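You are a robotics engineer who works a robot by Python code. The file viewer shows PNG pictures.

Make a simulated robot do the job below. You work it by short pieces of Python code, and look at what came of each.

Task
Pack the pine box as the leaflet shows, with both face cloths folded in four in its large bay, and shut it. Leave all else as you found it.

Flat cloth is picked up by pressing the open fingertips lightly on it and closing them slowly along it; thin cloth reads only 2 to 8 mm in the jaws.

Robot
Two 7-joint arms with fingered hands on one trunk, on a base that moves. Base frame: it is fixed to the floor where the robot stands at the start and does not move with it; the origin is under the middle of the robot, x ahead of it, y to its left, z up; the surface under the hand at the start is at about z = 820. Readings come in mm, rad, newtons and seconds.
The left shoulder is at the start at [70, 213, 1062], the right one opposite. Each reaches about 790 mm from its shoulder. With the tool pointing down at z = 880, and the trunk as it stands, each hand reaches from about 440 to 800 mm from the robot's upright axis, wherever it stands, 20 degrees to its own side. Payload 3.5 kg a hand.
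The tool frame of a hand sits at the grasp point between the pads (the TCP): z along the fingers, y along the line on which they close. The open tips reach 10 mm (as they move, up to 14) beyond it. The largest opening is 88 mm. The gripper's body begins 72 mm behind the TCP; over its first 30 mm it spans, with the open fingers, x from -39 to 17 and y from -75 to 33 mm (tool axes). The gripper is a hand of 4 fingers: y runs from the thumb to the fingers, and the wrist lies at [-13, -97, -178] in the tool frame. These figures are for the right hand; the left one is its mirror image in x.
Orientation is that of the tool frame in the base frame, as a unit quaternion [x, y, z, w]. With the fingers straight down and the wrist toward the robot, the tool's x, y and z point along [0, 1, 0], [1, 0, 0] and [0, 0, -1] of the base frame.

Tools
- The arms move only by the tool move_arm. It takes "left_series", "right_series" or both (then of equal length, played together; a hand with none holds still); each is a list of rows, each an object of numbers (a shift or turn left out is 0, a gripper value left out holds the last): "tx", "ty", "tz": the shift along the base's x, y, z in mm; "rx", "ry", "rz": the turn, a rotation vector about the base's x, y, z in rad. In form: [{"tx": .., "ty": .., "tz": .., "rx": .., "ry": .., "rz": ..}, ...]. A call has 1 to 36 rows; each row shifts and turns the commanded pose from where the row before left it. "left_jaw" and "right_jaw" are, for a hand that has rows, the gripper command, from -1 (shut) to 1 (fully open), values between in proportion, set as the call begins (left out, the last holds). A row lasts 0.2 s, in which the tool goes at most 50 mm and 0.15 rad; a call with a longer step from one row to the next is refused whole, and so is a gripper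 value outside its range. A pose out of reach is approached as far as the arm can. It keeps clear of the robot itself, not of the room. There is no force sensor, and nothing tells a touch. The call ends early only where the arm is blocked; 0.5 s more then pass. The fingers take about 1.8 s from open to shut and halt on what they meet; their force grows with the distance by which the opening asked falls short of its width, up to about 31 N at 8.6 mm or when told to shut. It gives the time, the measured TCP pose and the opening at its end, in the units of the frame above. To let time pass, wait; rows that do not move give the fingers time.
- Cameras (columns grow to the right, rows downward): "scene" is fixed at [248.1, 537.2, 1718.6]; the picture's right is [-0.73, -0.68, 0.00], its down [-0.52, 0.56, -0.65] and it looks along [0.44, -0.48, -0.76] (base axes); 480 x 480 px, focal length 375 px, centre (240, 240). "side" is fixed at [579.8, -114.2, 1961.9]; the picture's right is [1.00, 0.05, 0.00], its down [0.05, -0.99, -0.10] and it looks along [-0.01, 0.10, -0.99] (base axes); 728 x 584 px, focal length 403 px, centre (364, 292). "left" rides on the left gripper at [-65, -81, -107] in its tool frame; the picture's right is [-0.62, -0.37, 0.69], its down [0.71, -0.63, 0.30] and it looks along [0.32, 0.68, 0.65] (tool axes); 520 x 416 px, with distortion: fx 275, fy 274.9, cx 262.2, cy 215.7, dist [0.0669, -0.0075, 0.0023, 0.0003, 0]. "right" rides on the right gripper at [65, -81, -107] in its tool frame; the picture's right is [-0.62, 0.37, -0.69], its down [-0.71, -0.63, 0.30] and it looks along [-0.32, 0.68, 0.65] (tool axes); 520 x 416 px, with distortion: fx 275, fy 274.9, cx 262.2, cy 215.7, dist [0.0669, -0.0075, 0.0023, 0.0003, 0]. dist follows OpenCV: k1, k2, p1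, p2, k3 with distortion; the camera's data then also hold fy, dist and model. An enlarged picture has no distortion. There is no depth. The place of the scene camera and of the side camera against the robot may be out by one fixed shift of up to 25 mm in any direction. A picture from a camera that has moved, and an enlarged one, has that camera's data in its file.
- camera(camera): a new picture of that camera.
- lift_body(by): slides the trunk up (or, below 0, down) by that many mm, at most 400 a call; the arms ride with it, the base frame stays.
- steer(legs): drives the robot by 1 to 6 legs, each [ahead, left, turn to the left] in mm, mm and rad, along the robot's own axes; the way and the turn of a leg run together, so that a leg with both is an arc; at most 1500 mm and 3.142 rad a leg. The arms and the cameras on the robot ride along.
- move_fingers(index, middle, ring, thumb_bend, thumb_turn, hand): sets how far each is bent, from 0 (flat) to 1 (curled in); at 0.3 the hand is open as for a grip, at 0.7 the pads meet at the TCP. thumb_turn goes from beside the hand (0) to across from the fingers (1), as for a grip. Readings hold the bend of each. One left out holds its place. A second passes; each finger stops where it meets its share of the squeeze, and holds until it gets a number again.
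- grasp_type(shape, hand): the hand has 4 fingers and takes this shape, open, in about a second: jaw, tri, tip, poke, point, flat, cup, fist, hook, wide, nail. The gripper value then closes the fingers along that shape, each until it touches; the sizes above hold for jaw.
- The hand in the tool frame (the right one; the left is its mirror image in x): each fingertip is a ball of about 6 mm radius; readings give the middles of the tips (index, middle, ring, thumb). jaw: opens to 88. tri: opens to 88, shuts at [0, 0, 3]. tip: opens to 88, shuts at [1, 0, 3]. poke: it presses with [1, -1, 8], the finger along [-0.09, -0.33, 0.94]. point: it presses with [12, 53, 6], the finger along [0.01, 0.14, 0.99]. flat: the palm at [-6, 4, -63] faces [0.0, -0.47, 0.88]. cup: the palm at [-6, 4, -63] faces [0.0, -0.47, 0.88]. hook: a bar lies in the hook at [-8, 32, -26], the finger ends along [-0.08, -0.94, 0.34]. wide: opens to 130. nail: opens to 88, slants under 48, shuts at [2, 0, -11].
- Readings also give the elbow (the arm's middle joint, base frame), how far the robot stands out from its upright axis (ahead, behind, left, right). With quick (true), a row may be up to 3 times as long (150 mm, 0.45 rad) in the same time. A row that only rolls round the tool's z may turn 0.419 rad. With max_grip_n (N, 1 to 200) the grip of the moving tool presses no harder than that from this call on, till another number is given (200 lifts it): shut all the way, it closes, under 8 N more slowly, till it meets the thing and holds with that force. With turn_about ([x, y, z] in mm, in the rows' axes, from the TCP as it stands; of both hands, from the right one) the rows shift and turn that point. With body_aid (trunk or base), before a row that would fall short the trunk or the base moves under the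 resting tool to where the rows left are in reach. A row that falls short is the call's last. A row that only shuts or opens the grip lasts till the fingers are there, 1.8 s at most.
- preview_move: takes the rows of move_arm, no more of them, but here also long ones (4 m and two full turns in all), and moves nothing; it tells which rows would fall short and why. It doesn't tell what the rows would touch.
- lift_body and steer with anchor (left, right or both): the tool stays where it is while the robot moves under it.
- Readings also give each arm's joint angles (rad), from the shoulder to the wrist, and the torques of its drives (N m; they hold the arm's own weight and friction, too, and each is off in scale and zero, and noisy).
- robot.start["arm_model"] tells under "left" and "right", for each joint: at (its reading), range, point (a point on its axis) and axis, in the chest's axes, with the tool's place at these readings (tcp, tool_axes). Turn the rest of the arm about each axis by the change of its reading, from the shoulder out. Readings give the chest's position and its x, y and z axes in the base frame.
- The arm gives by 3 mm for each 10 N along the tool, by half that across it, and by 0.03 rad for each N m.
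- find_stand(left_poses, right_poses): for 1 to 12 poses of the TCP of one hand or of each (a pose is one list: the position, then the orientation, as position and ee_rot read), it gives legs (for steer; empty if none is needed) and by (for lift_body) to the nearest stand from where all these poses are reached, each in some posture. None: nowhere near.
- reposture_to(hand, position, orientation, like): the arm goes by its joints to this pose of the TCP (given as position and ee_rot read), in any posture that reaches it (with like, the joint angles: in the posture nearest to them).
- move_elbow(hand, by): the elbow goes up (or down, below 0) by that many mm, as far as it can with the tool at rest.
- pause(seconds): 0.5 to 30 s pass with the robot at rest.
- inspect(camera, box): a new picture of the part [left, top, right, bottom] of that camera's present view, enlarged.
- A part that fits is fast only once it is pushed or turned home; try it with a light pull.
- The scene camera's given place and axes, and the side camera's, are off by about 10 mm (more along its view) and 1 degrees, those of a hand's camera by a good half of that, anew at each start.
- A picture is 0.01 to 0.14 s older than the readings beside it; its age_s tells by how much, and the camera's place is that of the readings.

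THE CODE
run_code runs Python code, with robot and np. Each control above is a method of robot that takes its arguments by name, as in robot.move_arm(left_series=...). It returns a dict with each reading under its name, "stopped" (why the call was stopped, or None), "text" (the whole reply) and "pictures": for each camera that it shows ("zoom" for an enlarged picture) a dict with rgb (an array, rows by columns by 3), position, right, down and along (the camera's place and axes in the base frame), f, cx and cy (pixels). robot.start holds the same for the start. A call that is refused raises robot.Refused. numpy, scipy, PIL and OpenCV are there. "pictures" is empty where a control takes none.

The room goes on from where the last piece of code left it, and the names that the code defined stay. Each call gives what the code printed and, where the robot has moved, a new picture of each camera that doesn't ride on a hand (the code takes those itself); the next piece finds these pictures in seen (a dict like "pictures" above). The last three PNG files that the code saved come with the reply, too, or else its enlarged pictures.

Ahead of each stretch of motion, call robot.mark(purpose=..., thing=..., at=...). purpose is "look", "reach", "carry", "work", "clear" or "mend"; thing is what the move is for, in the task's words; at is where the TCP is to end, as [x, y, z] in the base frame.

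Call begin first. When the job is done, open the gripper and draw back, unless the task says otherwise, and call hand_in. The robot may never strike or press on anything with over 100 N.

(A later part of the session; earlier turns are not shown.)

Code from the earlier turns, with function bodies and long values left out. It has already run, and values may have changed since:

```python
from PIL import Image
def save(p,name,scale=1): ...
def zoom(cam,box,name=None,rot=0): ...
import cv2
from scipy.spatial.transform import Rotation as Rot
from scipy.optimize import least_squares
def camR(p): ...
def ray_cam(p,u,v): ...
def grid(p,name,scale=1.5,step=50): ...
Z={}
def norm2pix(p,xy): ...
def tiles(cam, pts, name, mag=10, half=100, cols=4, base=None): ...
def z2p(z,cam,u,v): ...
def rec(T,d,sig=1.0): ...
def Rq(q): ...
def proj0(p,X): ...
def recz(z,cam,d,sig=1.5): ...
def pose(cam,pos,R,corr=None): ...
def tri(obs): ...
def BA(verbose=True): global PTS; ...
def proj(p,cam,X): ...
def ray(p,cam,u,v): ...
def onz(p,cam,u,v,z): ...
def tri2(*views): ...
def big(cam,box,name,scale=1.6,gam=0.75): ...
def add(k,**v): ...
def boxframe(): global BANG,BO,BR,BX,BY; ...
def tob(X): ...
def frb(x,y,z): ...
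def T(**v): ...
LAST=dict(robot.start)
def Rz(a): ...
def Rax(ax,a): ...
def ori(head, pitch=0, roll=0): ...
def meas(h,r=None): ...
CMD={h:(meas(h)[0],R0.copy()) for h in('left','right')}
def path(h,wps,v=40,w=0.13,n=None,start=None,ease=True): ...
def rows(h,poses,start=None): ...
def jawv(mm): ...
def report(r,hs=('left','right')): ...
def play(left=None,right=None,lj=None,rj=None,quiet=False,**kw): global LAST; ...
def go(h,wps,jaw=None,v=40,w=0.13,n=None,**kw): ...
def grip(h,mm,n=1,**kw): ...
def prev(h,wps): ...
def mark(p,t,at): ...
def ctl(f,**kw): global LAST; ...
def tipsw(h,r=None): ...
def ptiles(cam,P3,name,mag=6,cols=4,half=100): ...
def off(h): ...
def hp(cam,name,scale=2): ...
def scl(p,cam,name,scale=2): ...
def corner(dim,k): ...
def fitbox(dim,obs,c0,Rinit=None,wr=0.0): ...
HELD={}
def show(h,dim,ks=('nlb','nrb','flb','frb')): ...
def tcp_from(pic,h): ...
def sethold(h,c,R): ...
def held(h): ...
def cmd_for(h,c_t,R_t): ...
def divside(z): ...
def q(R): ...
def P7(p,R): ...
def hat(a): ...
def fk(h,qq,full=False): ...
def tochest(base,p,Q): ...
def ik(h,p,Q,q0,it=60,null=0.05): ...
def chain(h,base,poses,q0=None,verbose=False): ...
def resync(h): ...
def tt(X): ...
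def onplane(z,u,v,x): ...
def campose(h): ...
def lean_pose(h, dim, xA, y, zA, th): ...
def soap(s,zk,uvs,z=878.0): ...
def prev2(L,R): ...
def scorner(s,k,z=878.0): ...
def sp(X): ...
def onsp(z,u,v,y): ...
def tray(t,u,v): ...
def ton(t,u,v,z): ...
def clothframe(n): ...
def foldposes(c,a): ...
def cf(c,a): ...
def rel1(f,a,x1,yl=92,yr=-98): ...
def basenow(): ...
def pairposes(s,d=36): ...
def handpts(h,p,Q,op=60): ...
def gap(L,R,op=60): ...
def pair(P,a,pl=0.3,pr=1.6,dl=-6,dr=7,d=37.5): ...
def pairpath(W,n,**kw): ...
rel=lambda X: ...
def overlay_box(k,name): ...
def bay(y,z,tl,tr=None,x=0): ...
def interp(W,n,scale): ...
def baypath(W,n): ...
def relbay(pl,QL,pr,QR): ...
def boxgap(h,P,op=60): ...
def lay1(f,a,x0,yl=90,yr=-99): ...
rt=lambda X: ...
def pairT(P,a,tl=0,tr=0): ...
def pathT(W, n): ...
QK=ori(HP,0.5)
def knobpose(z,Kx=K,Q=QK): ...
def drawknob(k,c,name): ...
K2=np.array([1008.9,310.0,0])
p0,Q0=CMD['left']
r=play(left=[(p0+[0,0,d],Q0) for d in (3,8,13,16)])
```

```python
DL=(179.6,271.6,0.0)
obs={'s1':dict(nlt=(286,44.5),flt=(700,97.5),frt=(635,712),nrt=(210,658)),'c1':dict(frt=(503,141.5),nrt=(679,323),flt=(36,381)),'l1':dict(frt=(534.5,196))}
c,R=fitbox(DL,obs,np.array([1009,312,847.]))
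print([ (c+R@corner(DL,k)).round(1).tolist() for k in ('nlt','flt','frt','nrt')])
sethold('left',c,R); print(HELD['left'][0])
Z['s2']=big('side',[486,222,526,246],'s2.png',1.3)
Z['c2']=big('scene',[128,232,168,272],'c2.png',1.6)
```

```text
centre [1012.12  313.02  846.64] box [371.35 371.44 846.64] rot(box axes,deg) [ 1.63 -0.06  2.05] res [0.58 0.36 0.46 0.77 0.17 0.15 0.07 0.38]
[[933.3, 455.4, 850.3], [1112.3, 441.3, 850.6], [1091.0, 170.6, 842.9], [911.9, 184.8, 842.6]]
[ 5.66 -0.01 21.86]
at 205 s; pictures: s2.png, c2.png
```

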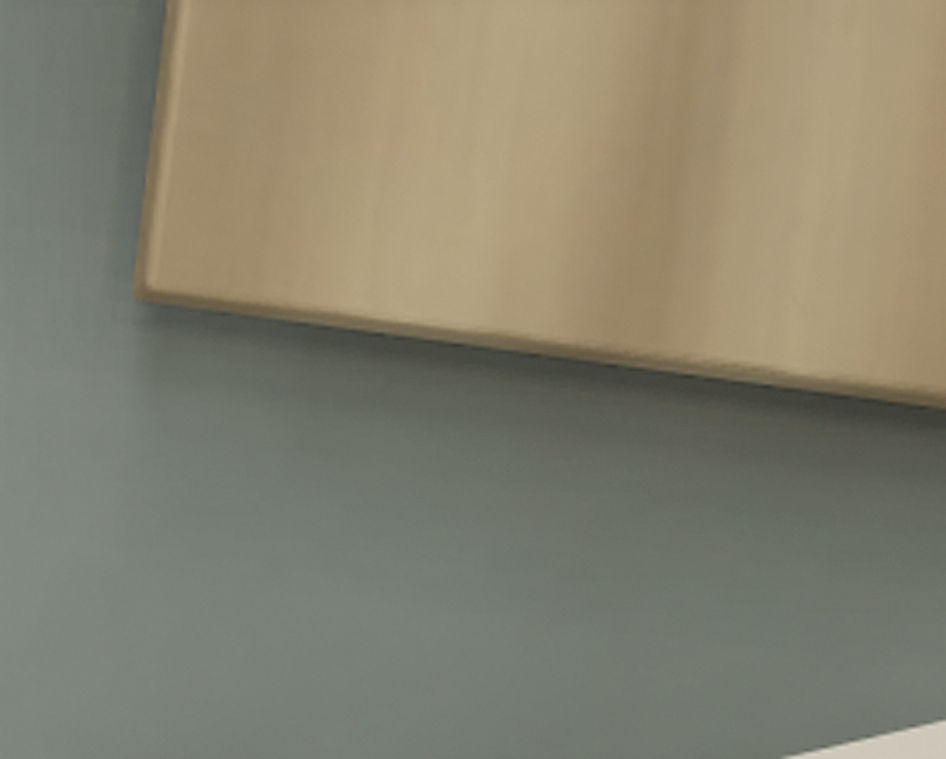

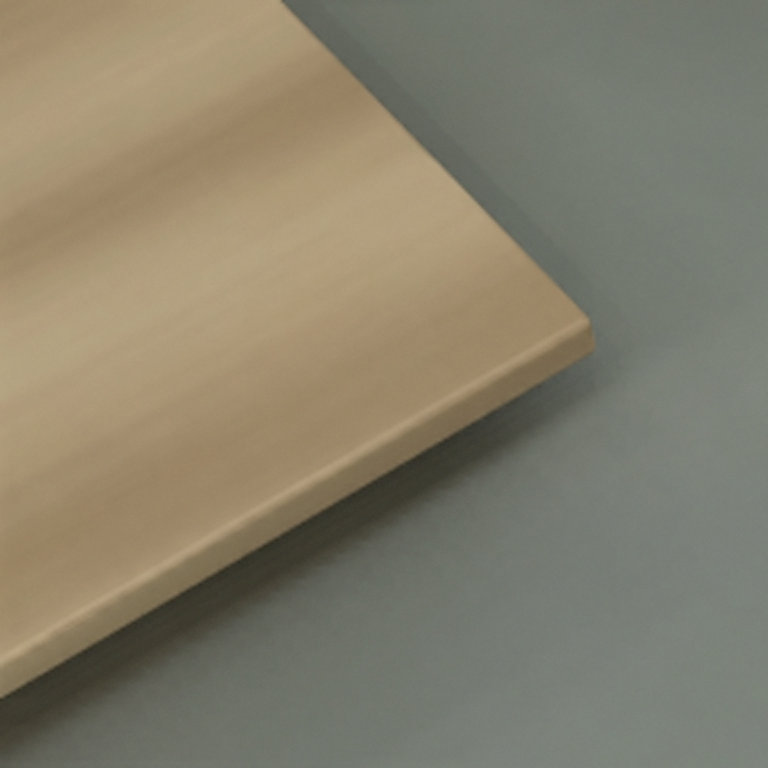

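```python
def lidpose(x,y,z,yaw=0): return cmd_for('left',frb(x,y,z),BR@Rz(yaw))
W=[cmd_for('left',np.array([985,312,890.]),Rz(-5)),cmd_for('left',np.array([810,280,945.]),Rz(-5.5)),cmd_for('left',np.array([660,70,948.]),BR),lidpose(0,0,942),lidpose(0,0,930)]
Lp=path('left',W,v=32); print(len(Lp)); prev('left',Lp)
mark('carry','lid',W[-1][0])
r=play(left=Lp)
Z['l1']=hp('left','l1.png')
Z['s1']=big('side',[322,222,432,358],'s1.png',1.3)
Z['c1']=big('scene',[215,190,355,330],'c1.png',1.7)
```

```text
21
every row is in reach
left fingertips at the last pose, as now bent (base frame): [[607.0, -31.0, 949.0], [616.0, -20.0, 949.0], [638.0, -20.0, 953.0], [583.0, -3.0, 951.0]]
left t 210.7 pos [596.1 -16.8 953.2] err [-0.95  0.32  1.21] roterr [ 0.13 -0.1   0.1 ] open 21.2 stopped None
   tips [[-5.0, 15.9, 4.4], [9.1, 16.5, 3.8], [22.8, 34.3, -0.1], [1.8, -19.1, 2.1]] bend [0.59, 0.6, 0.45, 0.59, 1.0] q [2.229, -0.054, 1.091, 2.093, 1.005, 0.305, 0.328]
at 211 s; pictures: scene, side, l1.png, s1.png, c1.png
```

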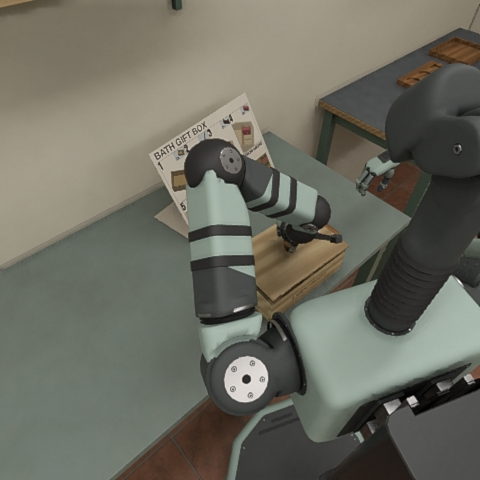

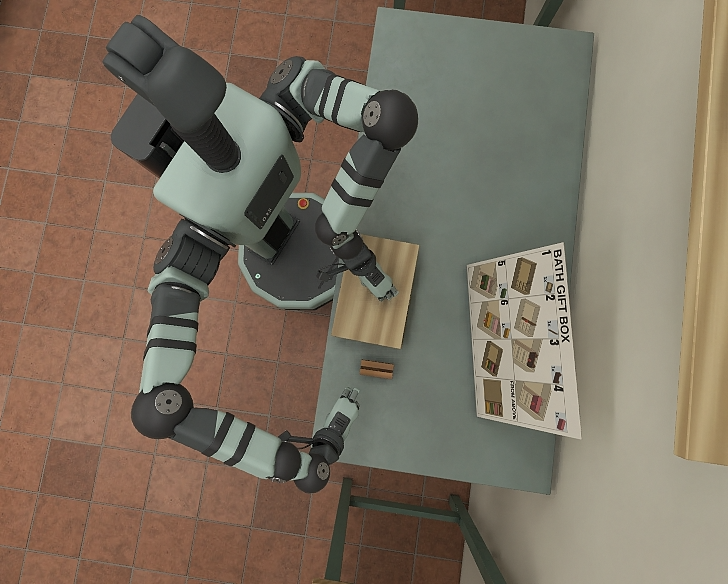

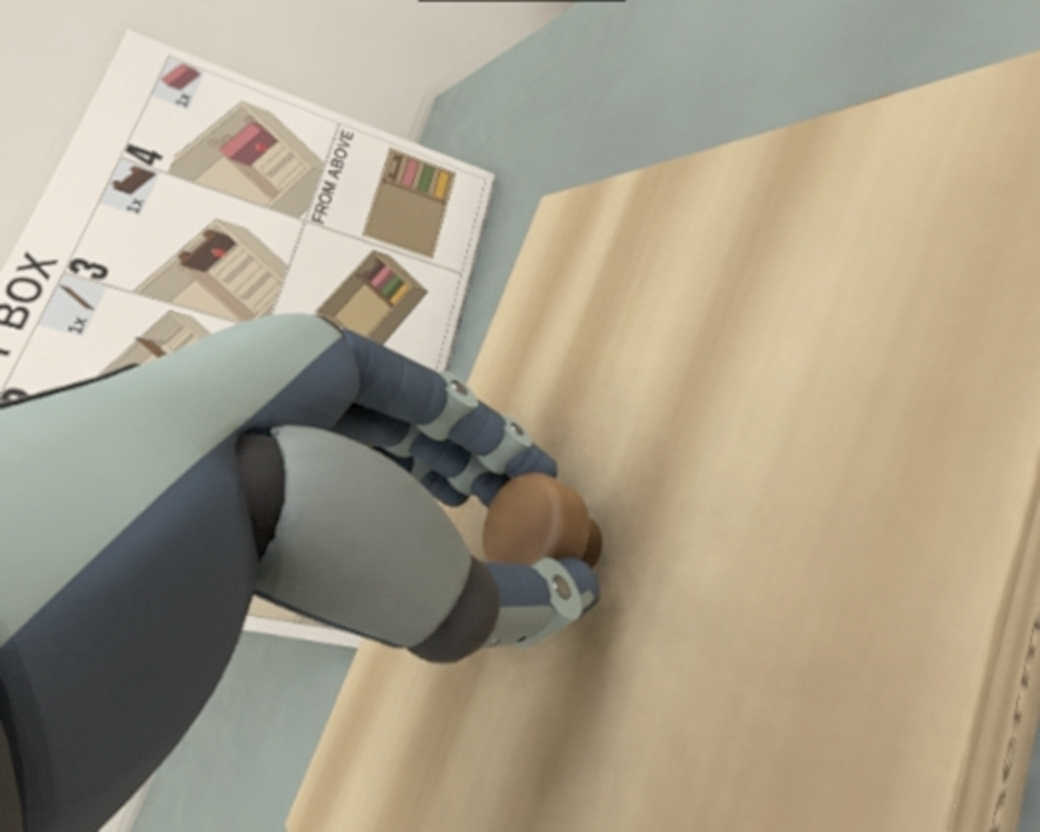

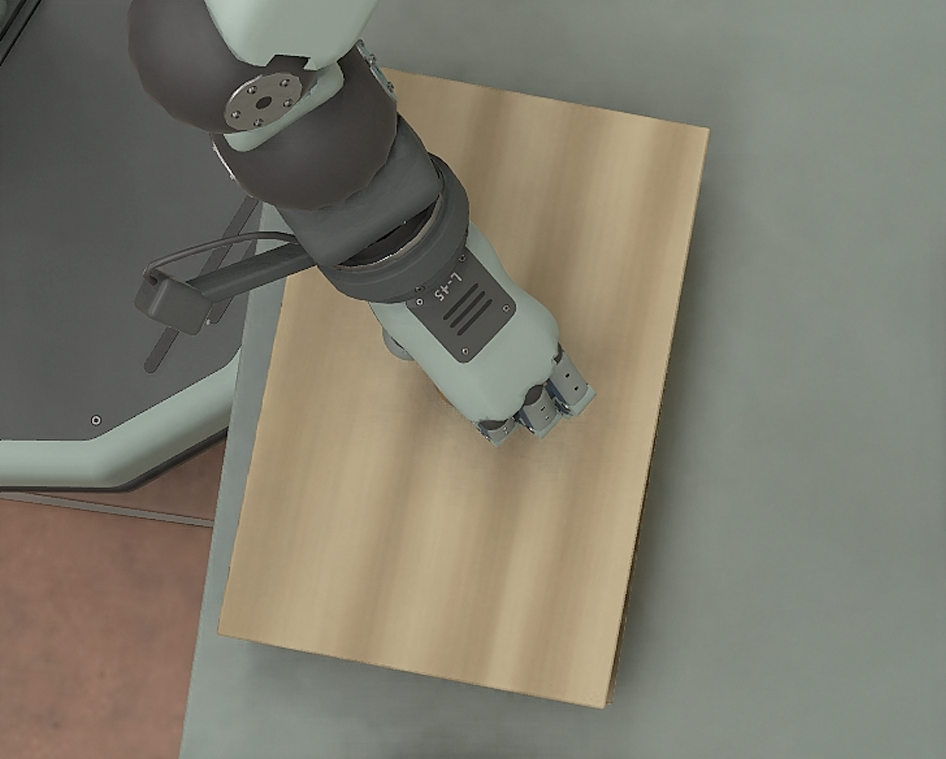

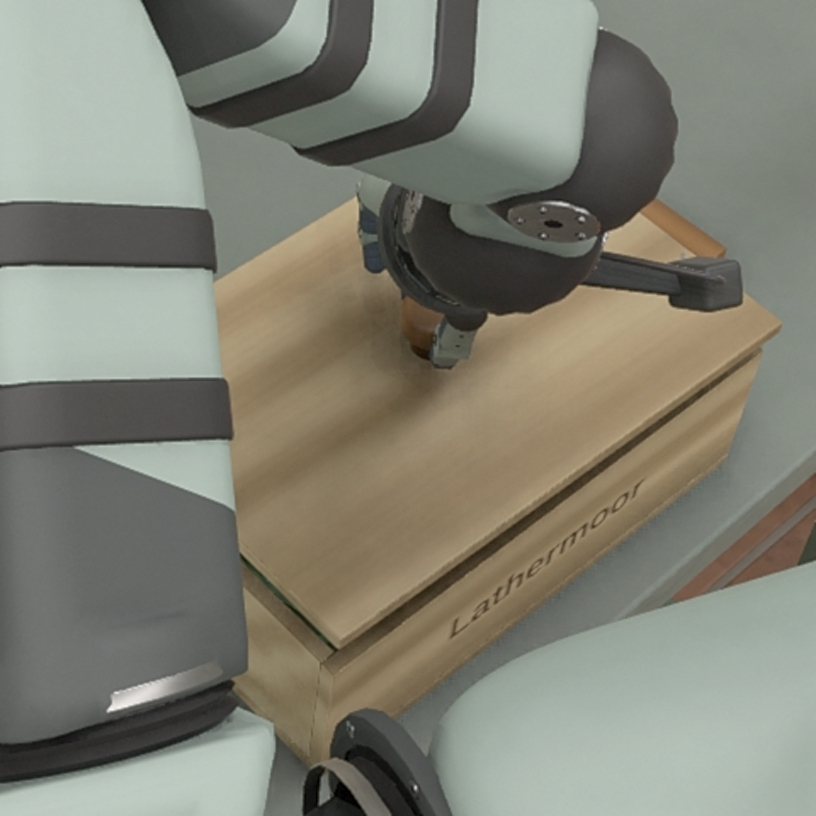

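```python
obs={'s1':dict(flt=(709.5,128.5),frt=(604,708.5),nrt=(217.5,632.5)),'c1':dict(nrt=(782,323),nlt=(340,641)),'l1':dict(frt=(542,196),flt=(286,825))}
c,R=fitbox(DL,obs,frb(0,0,930))
Pk={k:c+R@corner(DL,k) for k in ('nlt','flt','frt','nrt')}
print({k:tob(v).round(1).tolist() for k,v in Pk.items()})
TS=ptiles('side',{k:Pk[k] for k in ('flt','frt','nrt')},'ts.png',mag=12,cols=3,half=150)
TC=ptiles('scene',{k:Pk[k] for k in ('nlt','nrt')},'tc.png',mag=12,cols=3,half=150)
```

```text
centre [598.08 -13.96 932.  ] box [ -2.57  -0.74 932.  ] rot(box axes,deg) [ 0.75  0.88 -0.82] res [0.17 0.4  0.38 0.06 0.16 0.78 0.59]
{'nlt': [-90.4, 136.3, 935.1], 'flt': [89.2, 133.7, 932.4], 'frt': [85.2, -137.8, 928.9], 'nrt': [-94.3, -135.2, 931.6]}
at 211 s; pictures: ts.png, tc.png
```

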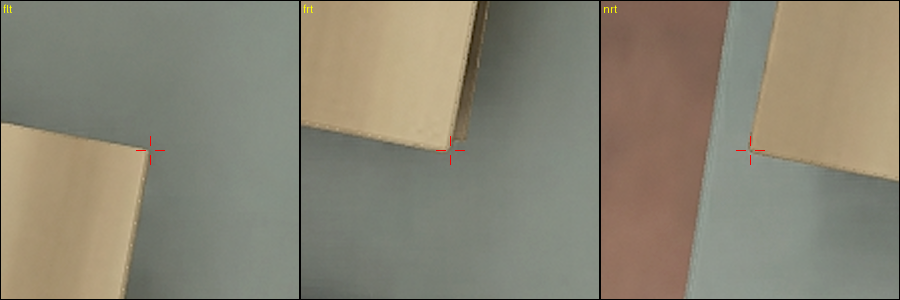

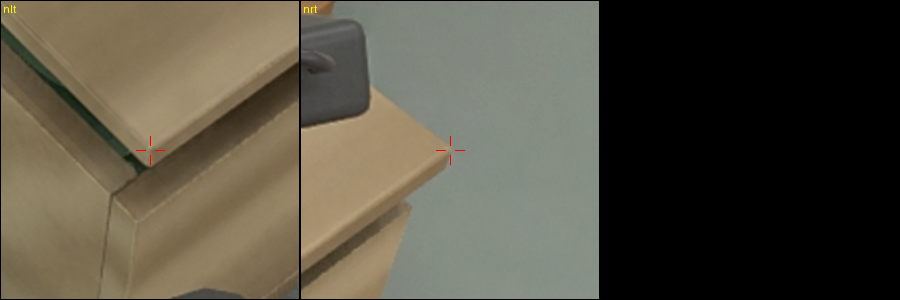

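```python
sethold('left',c,R)
tgt=lidpose(0,0,922)
mark('carry','lid',tgt[0])
r=go('left',[lidpose(0,0,927),tgt],n=4)
Z['l1']=hp('left','l1.png')
c,R=held('left'); Pk={k:c+R@corner(DL,k) for k in ('nlt','flt','frt','nrt')}
TS=ptiles('side',{k:Pk[k] for k in ('flt','frt','nrt')},'ts.png',mag=12,cols=3,half=150)
TC=ptiles('scene',{k:Pk[k] for k in ('nlt','nrt')},'tc.png',mag=12,cols=3,half=150)
```

```text
left t 211.8 pos [597.8 -16.5 943.9] err [-1.66 -0.1   1.88] roterr [ 0.13  0.04 -0.46] open 21.2 stopped None
   tips [[-5.0, 15.9, 4.4], [9.1, 16.5, 3.8], [22.8, 34.3, -0.1], [1.8, -19.1, 2.1]] bend [0.59, 0.6, 0.45, 0.59, 1.0] q [2.21, -0.072, 1.066, 2.1, 1.005, 0.358, 0.356]
at 212 s; pictures: scene, side, l1.png, ts.png, tc.png
```

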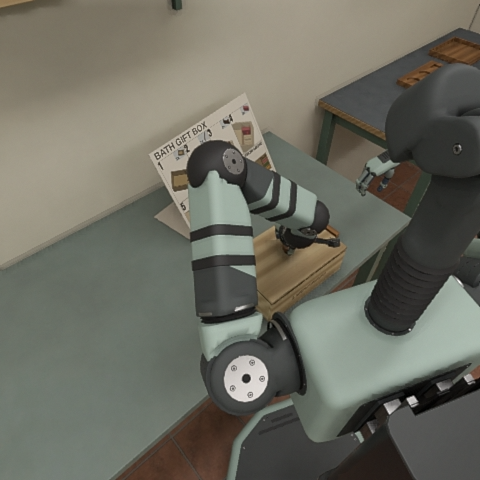

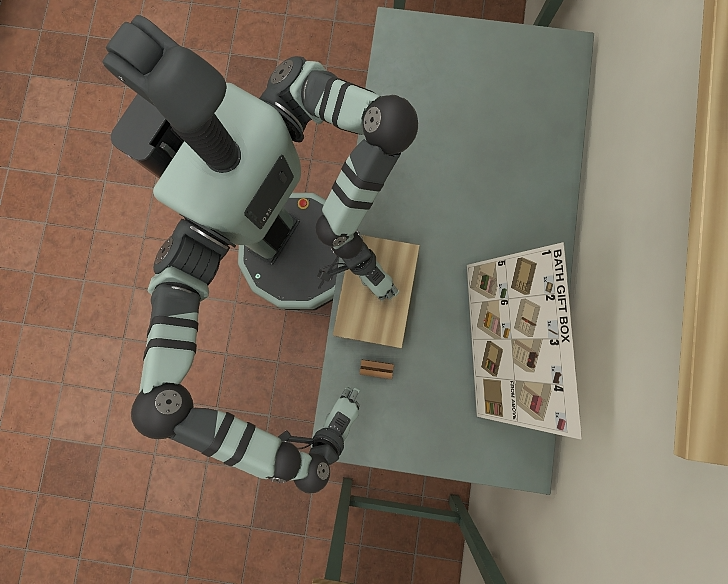

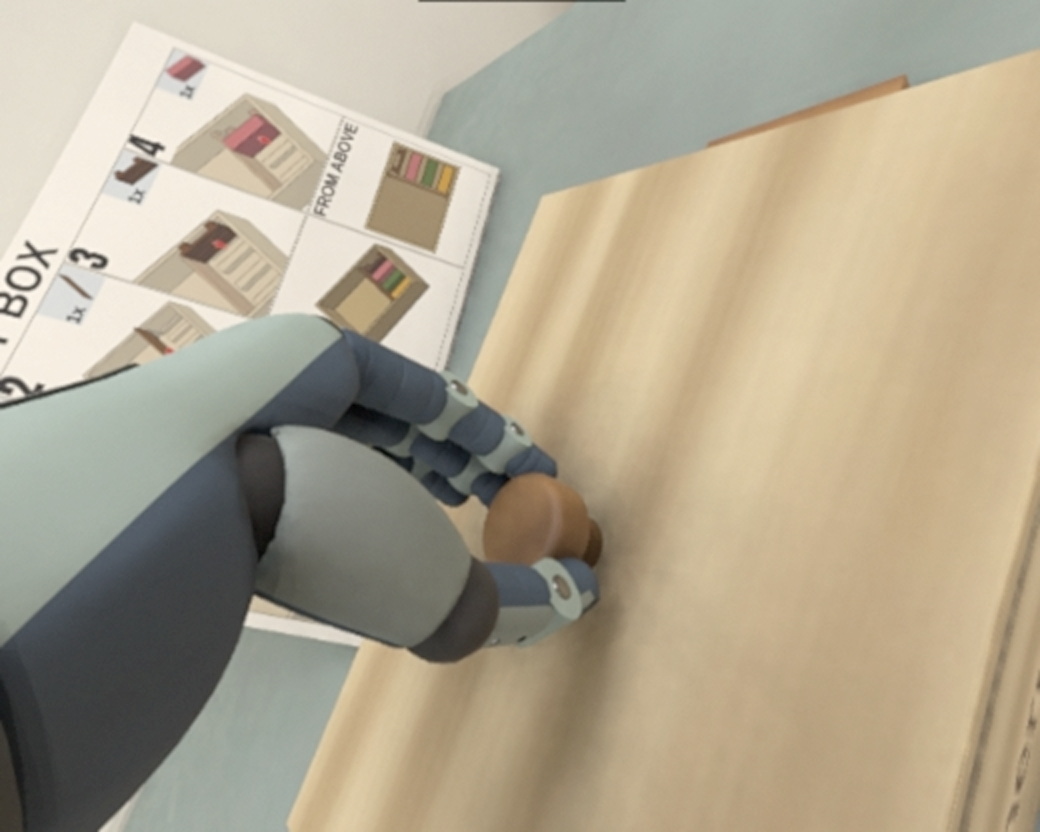

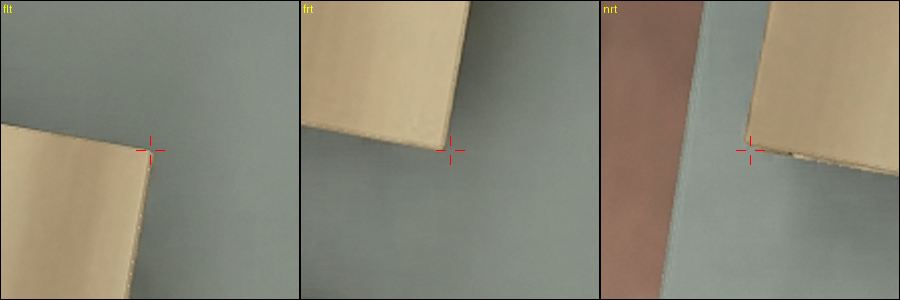

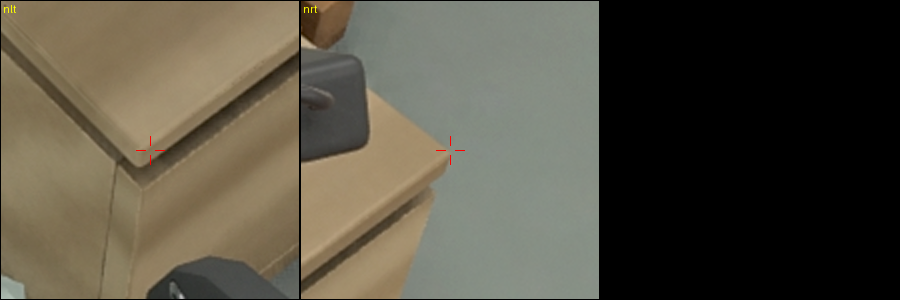

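```python
def fitlid(S,C,c0,R0_):
    def res(x):
        R=Rot.from_rotvec(x[3:]).as_matrix()@R0_; r=[]
        for TT,D in ((TS,S),(TC,C)):
            for k,uv in D.items():
                X=x[:3]+R@corner(DL,k); P,d=tray(TT[k],*uv); r+=list((X-P)-d*((X-P)@d))
        return np.r_[r,x[3:5]*40]
    s=least_squares(res,np.r_[c0,0,0,0]); R=Rot.from_rotvec(s.x[3:]).as_matrix()@R0_
    print('centre',tob(s.x[:3]),'rot',np.degrees(Rot.from_matrix(BR.T@R).as_rotvec()),'res',np.linalg.norm(s.fun[:-2].reshape(-1,3),axis=1))
    print({k:tob(s.x[:3]+R@corner(DL,k)).round(1).tolist() for k in ('nlt','flt','frt','nrt')})
    return s.x[:3],R
c2,R2=fitlid(dict(flt=(154.5,150.5),frt=(444.5,150),nrt=(745,144.5)),dict(nlt=(141,151),nrt=(451,152)),c,R)
```

```text
centre [ -0.06   0.61 922.8 ] rot [-0.28 -0.13 -0.44] res [0.13 0.14 0.28 0.18 0.12]
{'nlt': [-88.8, 137.1, 921.9], 'flt': [90.8, 135.7, 922.3], 'frt': [88.7, -135.9, 923.7], 'nrt': [-90.9, -134.5, 923.3]}
at 212 s; pictures: none, as the robot has not moved
```

```python
sethold('left',c2,R2); t0=np.array(LAST['left_joint torques'])
P=[lidpose(0,-0.1,z) for z in (921.5,919.5,917,914.8,913.2)]
mark('carry','lid',P[-1][0])
r=play(left=P); print(np.array(r['left_joint torques'])-t0)
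c,R=frb(0,0,914),BR; Pk={k:c+R@corner(DL,k) for k in ('nlt','flt','frt','nrt')}
TS=ptiles('side',{k:Pk[k] for k in ('flt','frt','nrt')},'ts.png',mag=12,cols=3,half=150)
TC=ptiles('scene',{k:Pk[k] for k in ('nlt','nrt')},'tc.png',mag=12,cols=3,half=150)
Z['r1']=hp('right','r1.png')
```

```text
left t 213.1 pos [599.9 -14.9 935.9] err [0.41 2.32 3.5 ] roterr [-0.11 -0.13 -0.13] open 21.2 stopped None
   tips [[-5.0, 15.9, 4.4], [9.1, 16.5, 3.8], [22.8, 34.3, -0.1], [1.8, -19.1, 2.1]] bend [0.59, 0.6, 0.45, 0.59, 1.0] q [2.19, -0.086, 1.049, 2.089, 1.002, 0.374, 0.365]
[-1.39 -0.01 -1.56  0.23  0.03 -0.39 -0.13]
at 213 s; pictures: scene, side, ts.png, tc.png, r1.png
```

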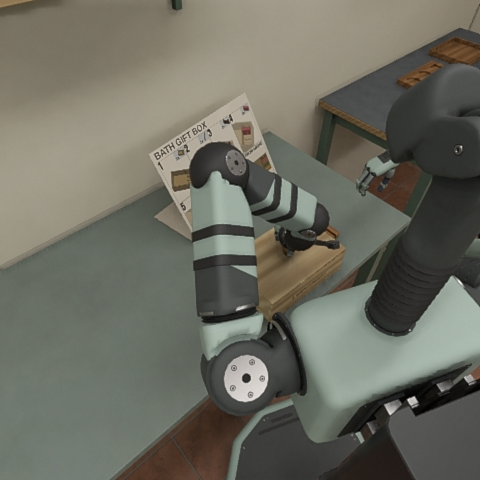

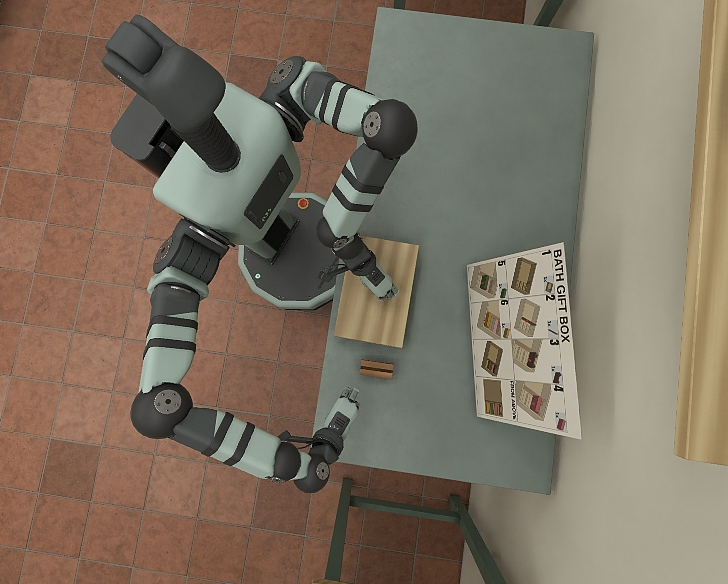

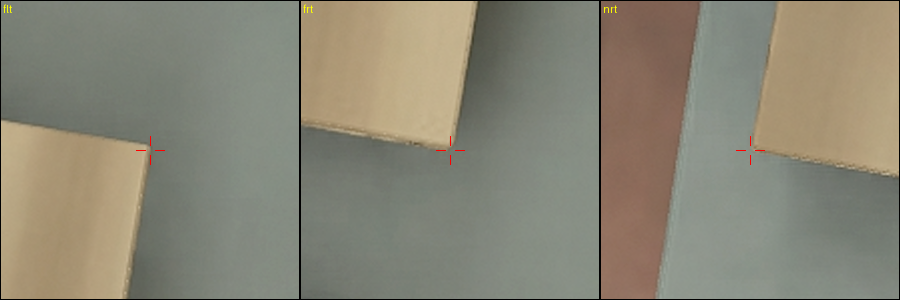

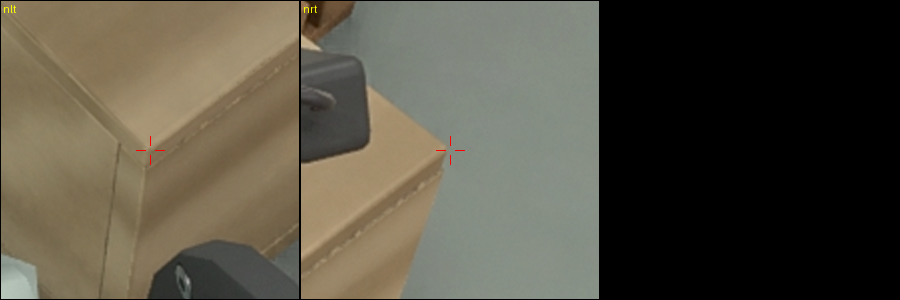

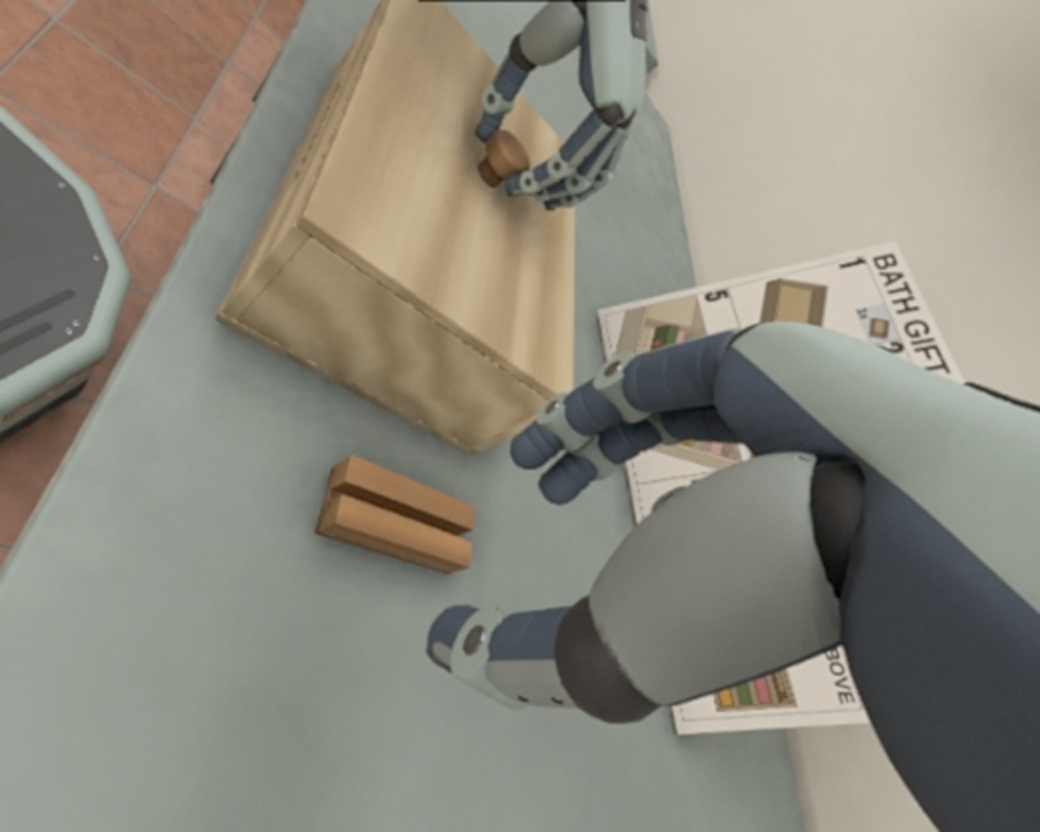

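```python
c3,R3=fitlid(dict(flt=(150.5,145.5),frt=(453.5,147),nrt=(753,148)),dict(nlt=(149,150),nrt=(447,150)),c,R)
p0,Q0=CMD['left']
P=[(p0,Q0),(p0+[0,0,0.5],Q0),(p0+[0,0,1.5],Q0),(p0+[0,0,4],Q0),(p0+[0,0,14],Q0),(p0+[0,0,34],Q0),(p0+[5,15,60],Q0),(p0+[14,48,82],Q0),(p0+[24,90,95],Q0),(p0+[34,130,100],Q0),(p0+[40,160,102],Q0),(p0+[42,172,102],Q0)]
prev('left',P)
mark('clear','lid',P[-1][0])
r=play(left=P,lj=80)
Z['r1']=big('right',[100,0,310,230],'r1.png',1.4)
Z['l1']=hp('left','l1.png')
Z['s1']=big('side',[322,222,432,385],'s1.png',1.3)
```

```text
centre [  0.25   0.67 914.38] rot [ 0.13 -0.07  0.13] res [0.02 0.12 0.1  0.05 0.07]
{'nlt': [-89.9, 136.3, 914.6], 'flt': [89.7, 136.7, 914.8], 'frt': [90.4, -134.9, 914.2], 'nrt': [-89.2, -135.3, 913.9]}
left hand would fall short: row 11, 12 (row 11: joint 4 at its end (1 is at the shoulder); short by 17.0 mm and 0.0 rad; the last pose is in reach with the trunk moved by -50.0 mm; with body_aid the robot looks for a place from which the rows are in reach)
left fingertips at the last pose, as now bent (base frame): [[651.0, 142.0, 1031.0], [660.0, 152.0, 1032.0], [682.0, 152.0, 1036.0], [628.0, 169.0, 1033.0]]
left t 217.6 pos [ 638.5  126.9 1033.7] err [ -2.99 -27.88  -0.7 ] roterr [-0.01 -0.09 -0.28] open 79.3 stopped None
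   tips [[-5.0, 45.7, 3.3], [9.6, 44.9, 3.2], [22.8, 46.0, 1.0], [-0.1, -46.7, 1.7]] bend [0.33, 0.34, 0.34, 0.35, 0.98] q [2.433, 0.579, 1.182, 2.524, 1.133, 0.183, 0.155]
at 218 s; pictures: scene, side, r1.png, l1.png, s1.png
```

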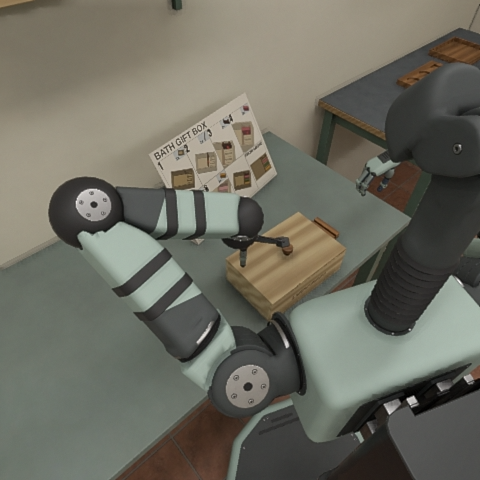

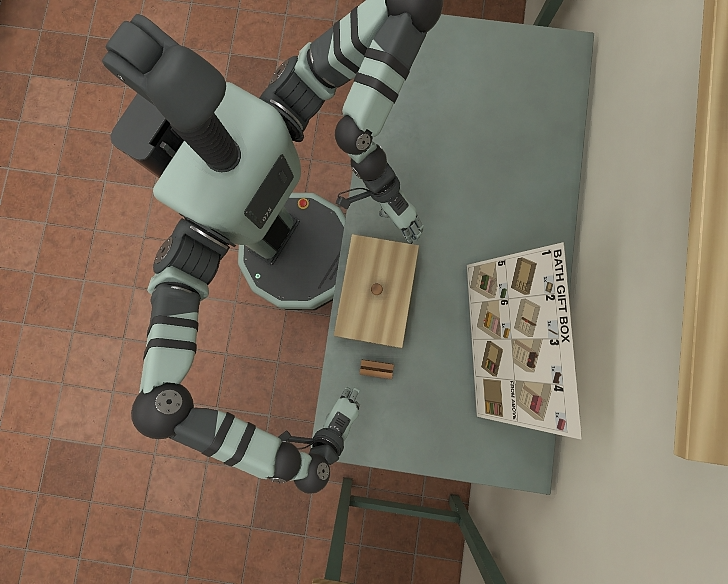

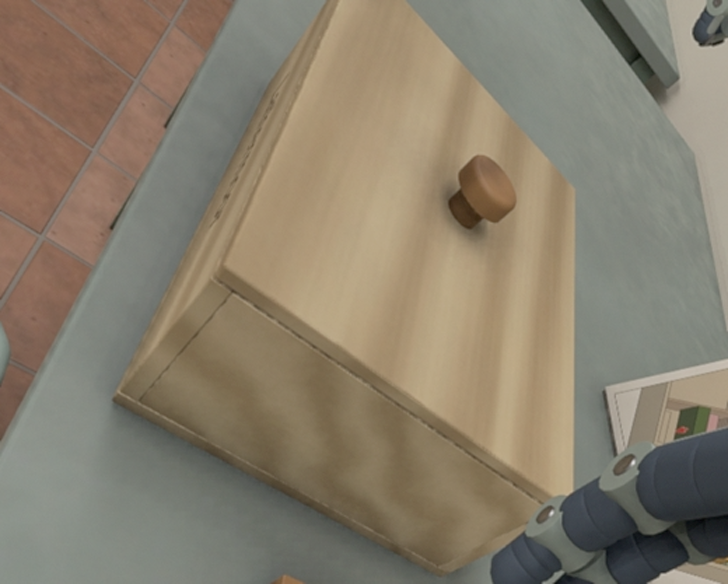

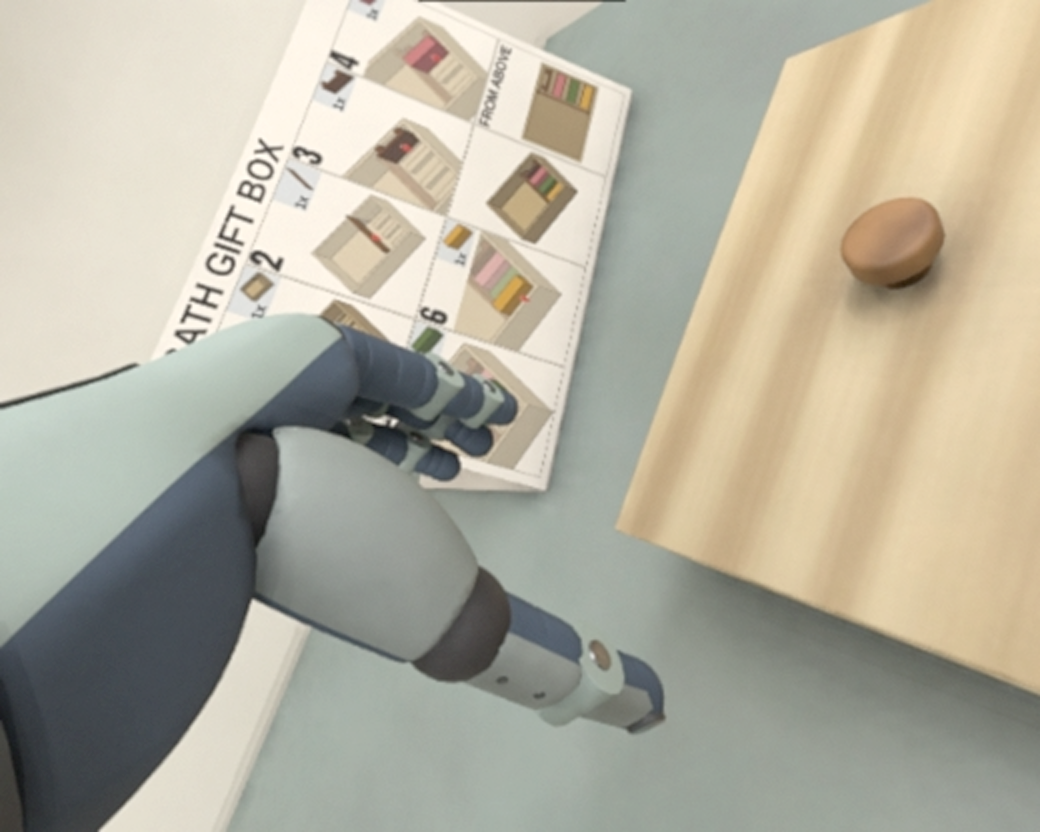

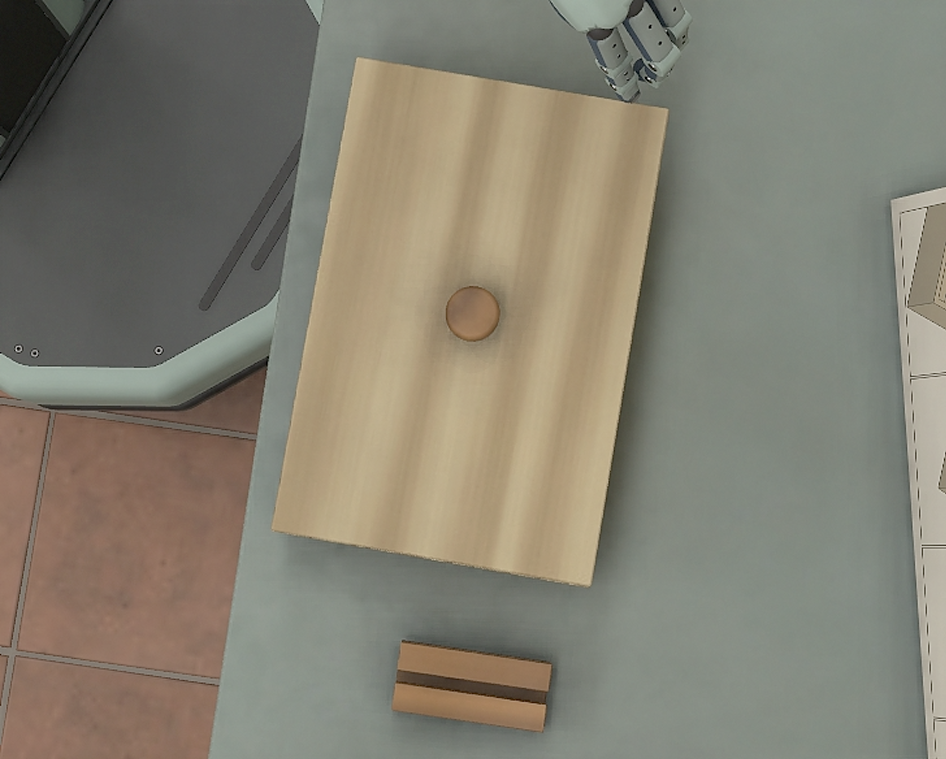

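```python
for nm,o in dict(fl=dict(s1=(668.5,109),l1=(616,528)),fr=dict(s1=(592,585),l1=(786,59)),nr=dict(s1=(272.5,528),r1=(220,268))).items():
    X,e=T(**o); print(nm,tob(X).round(1),round(e,1))
a=robot.start['pictures']['side']['rgb']; b=robot.camera(camera='side')['pictures']['side']['rgb']
Image.fromarray(cv2.resize(np.hstack([a[0:520,300:610],b[0:520,300:610]]),None,fx=1.7,fy=1.7,interpolation=cv2.INTER_CUBIC)).save('cmp.png')
Z['c1']=big('scene',[215,195,355,335],'c1.png',1.7)
```

```text
fl [ 89.6 136.4 915.5] 0.1
fr [  92.  -133.8  913.2] 1.1
nr [ -89.4 -134.3  910.8] 0.3
at 218 s; pictures: cmp.png, c1.png
```

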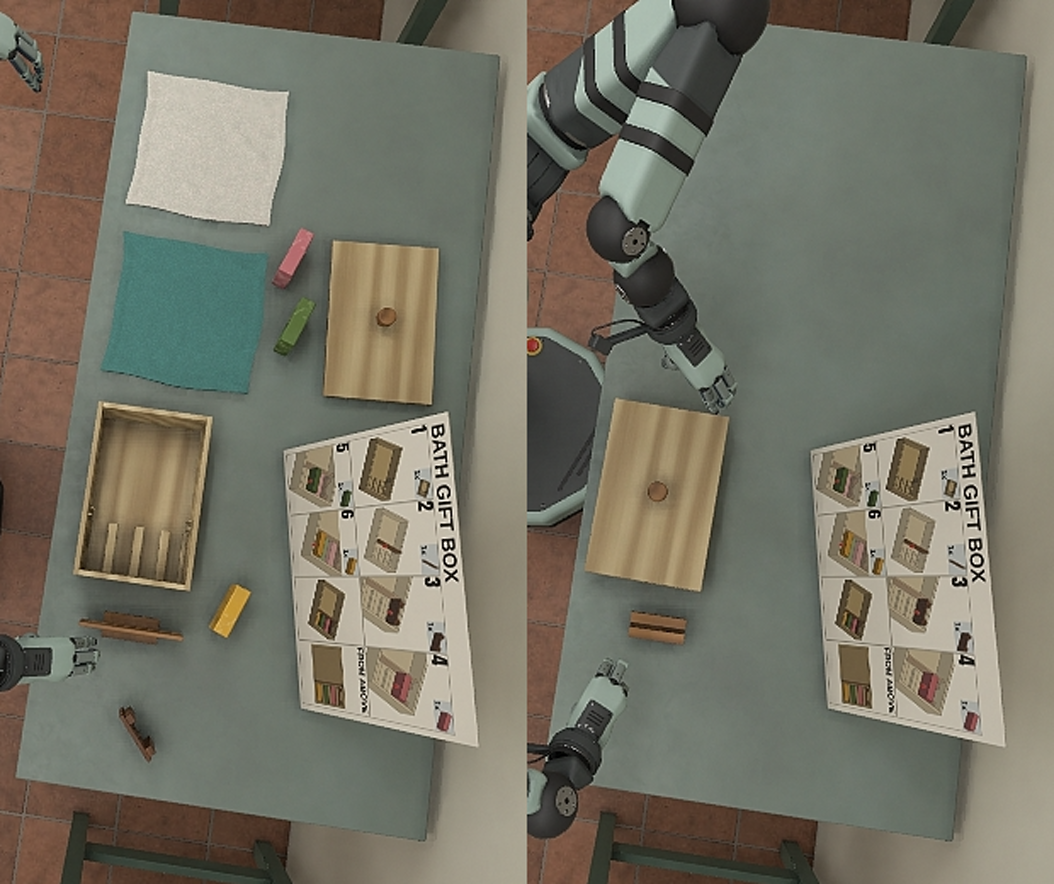

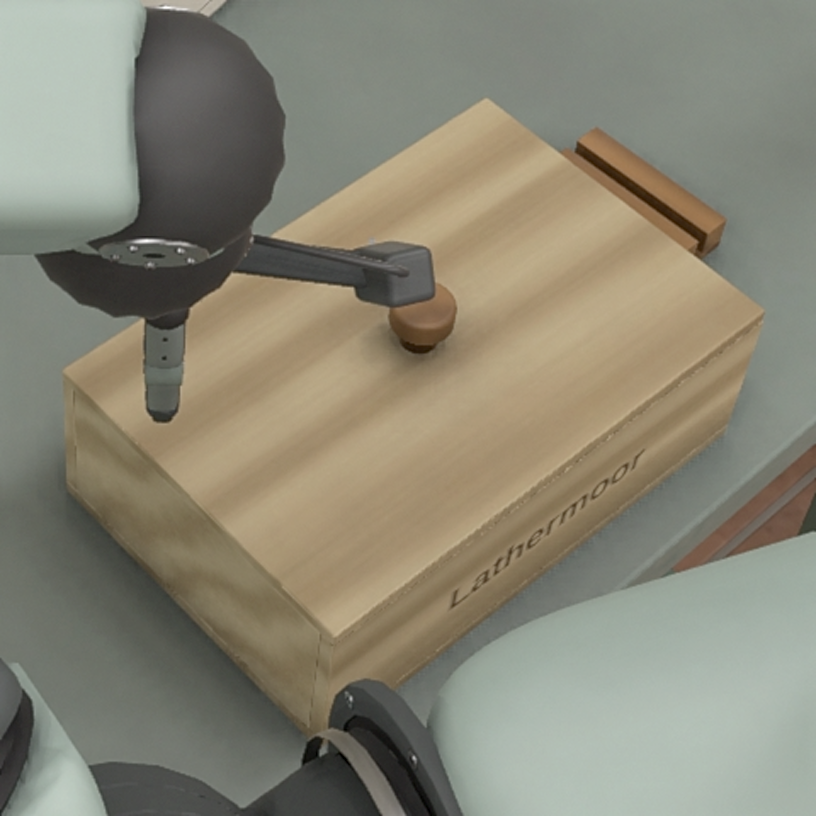

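Request:
hand_in()

```text
Handed in.
```

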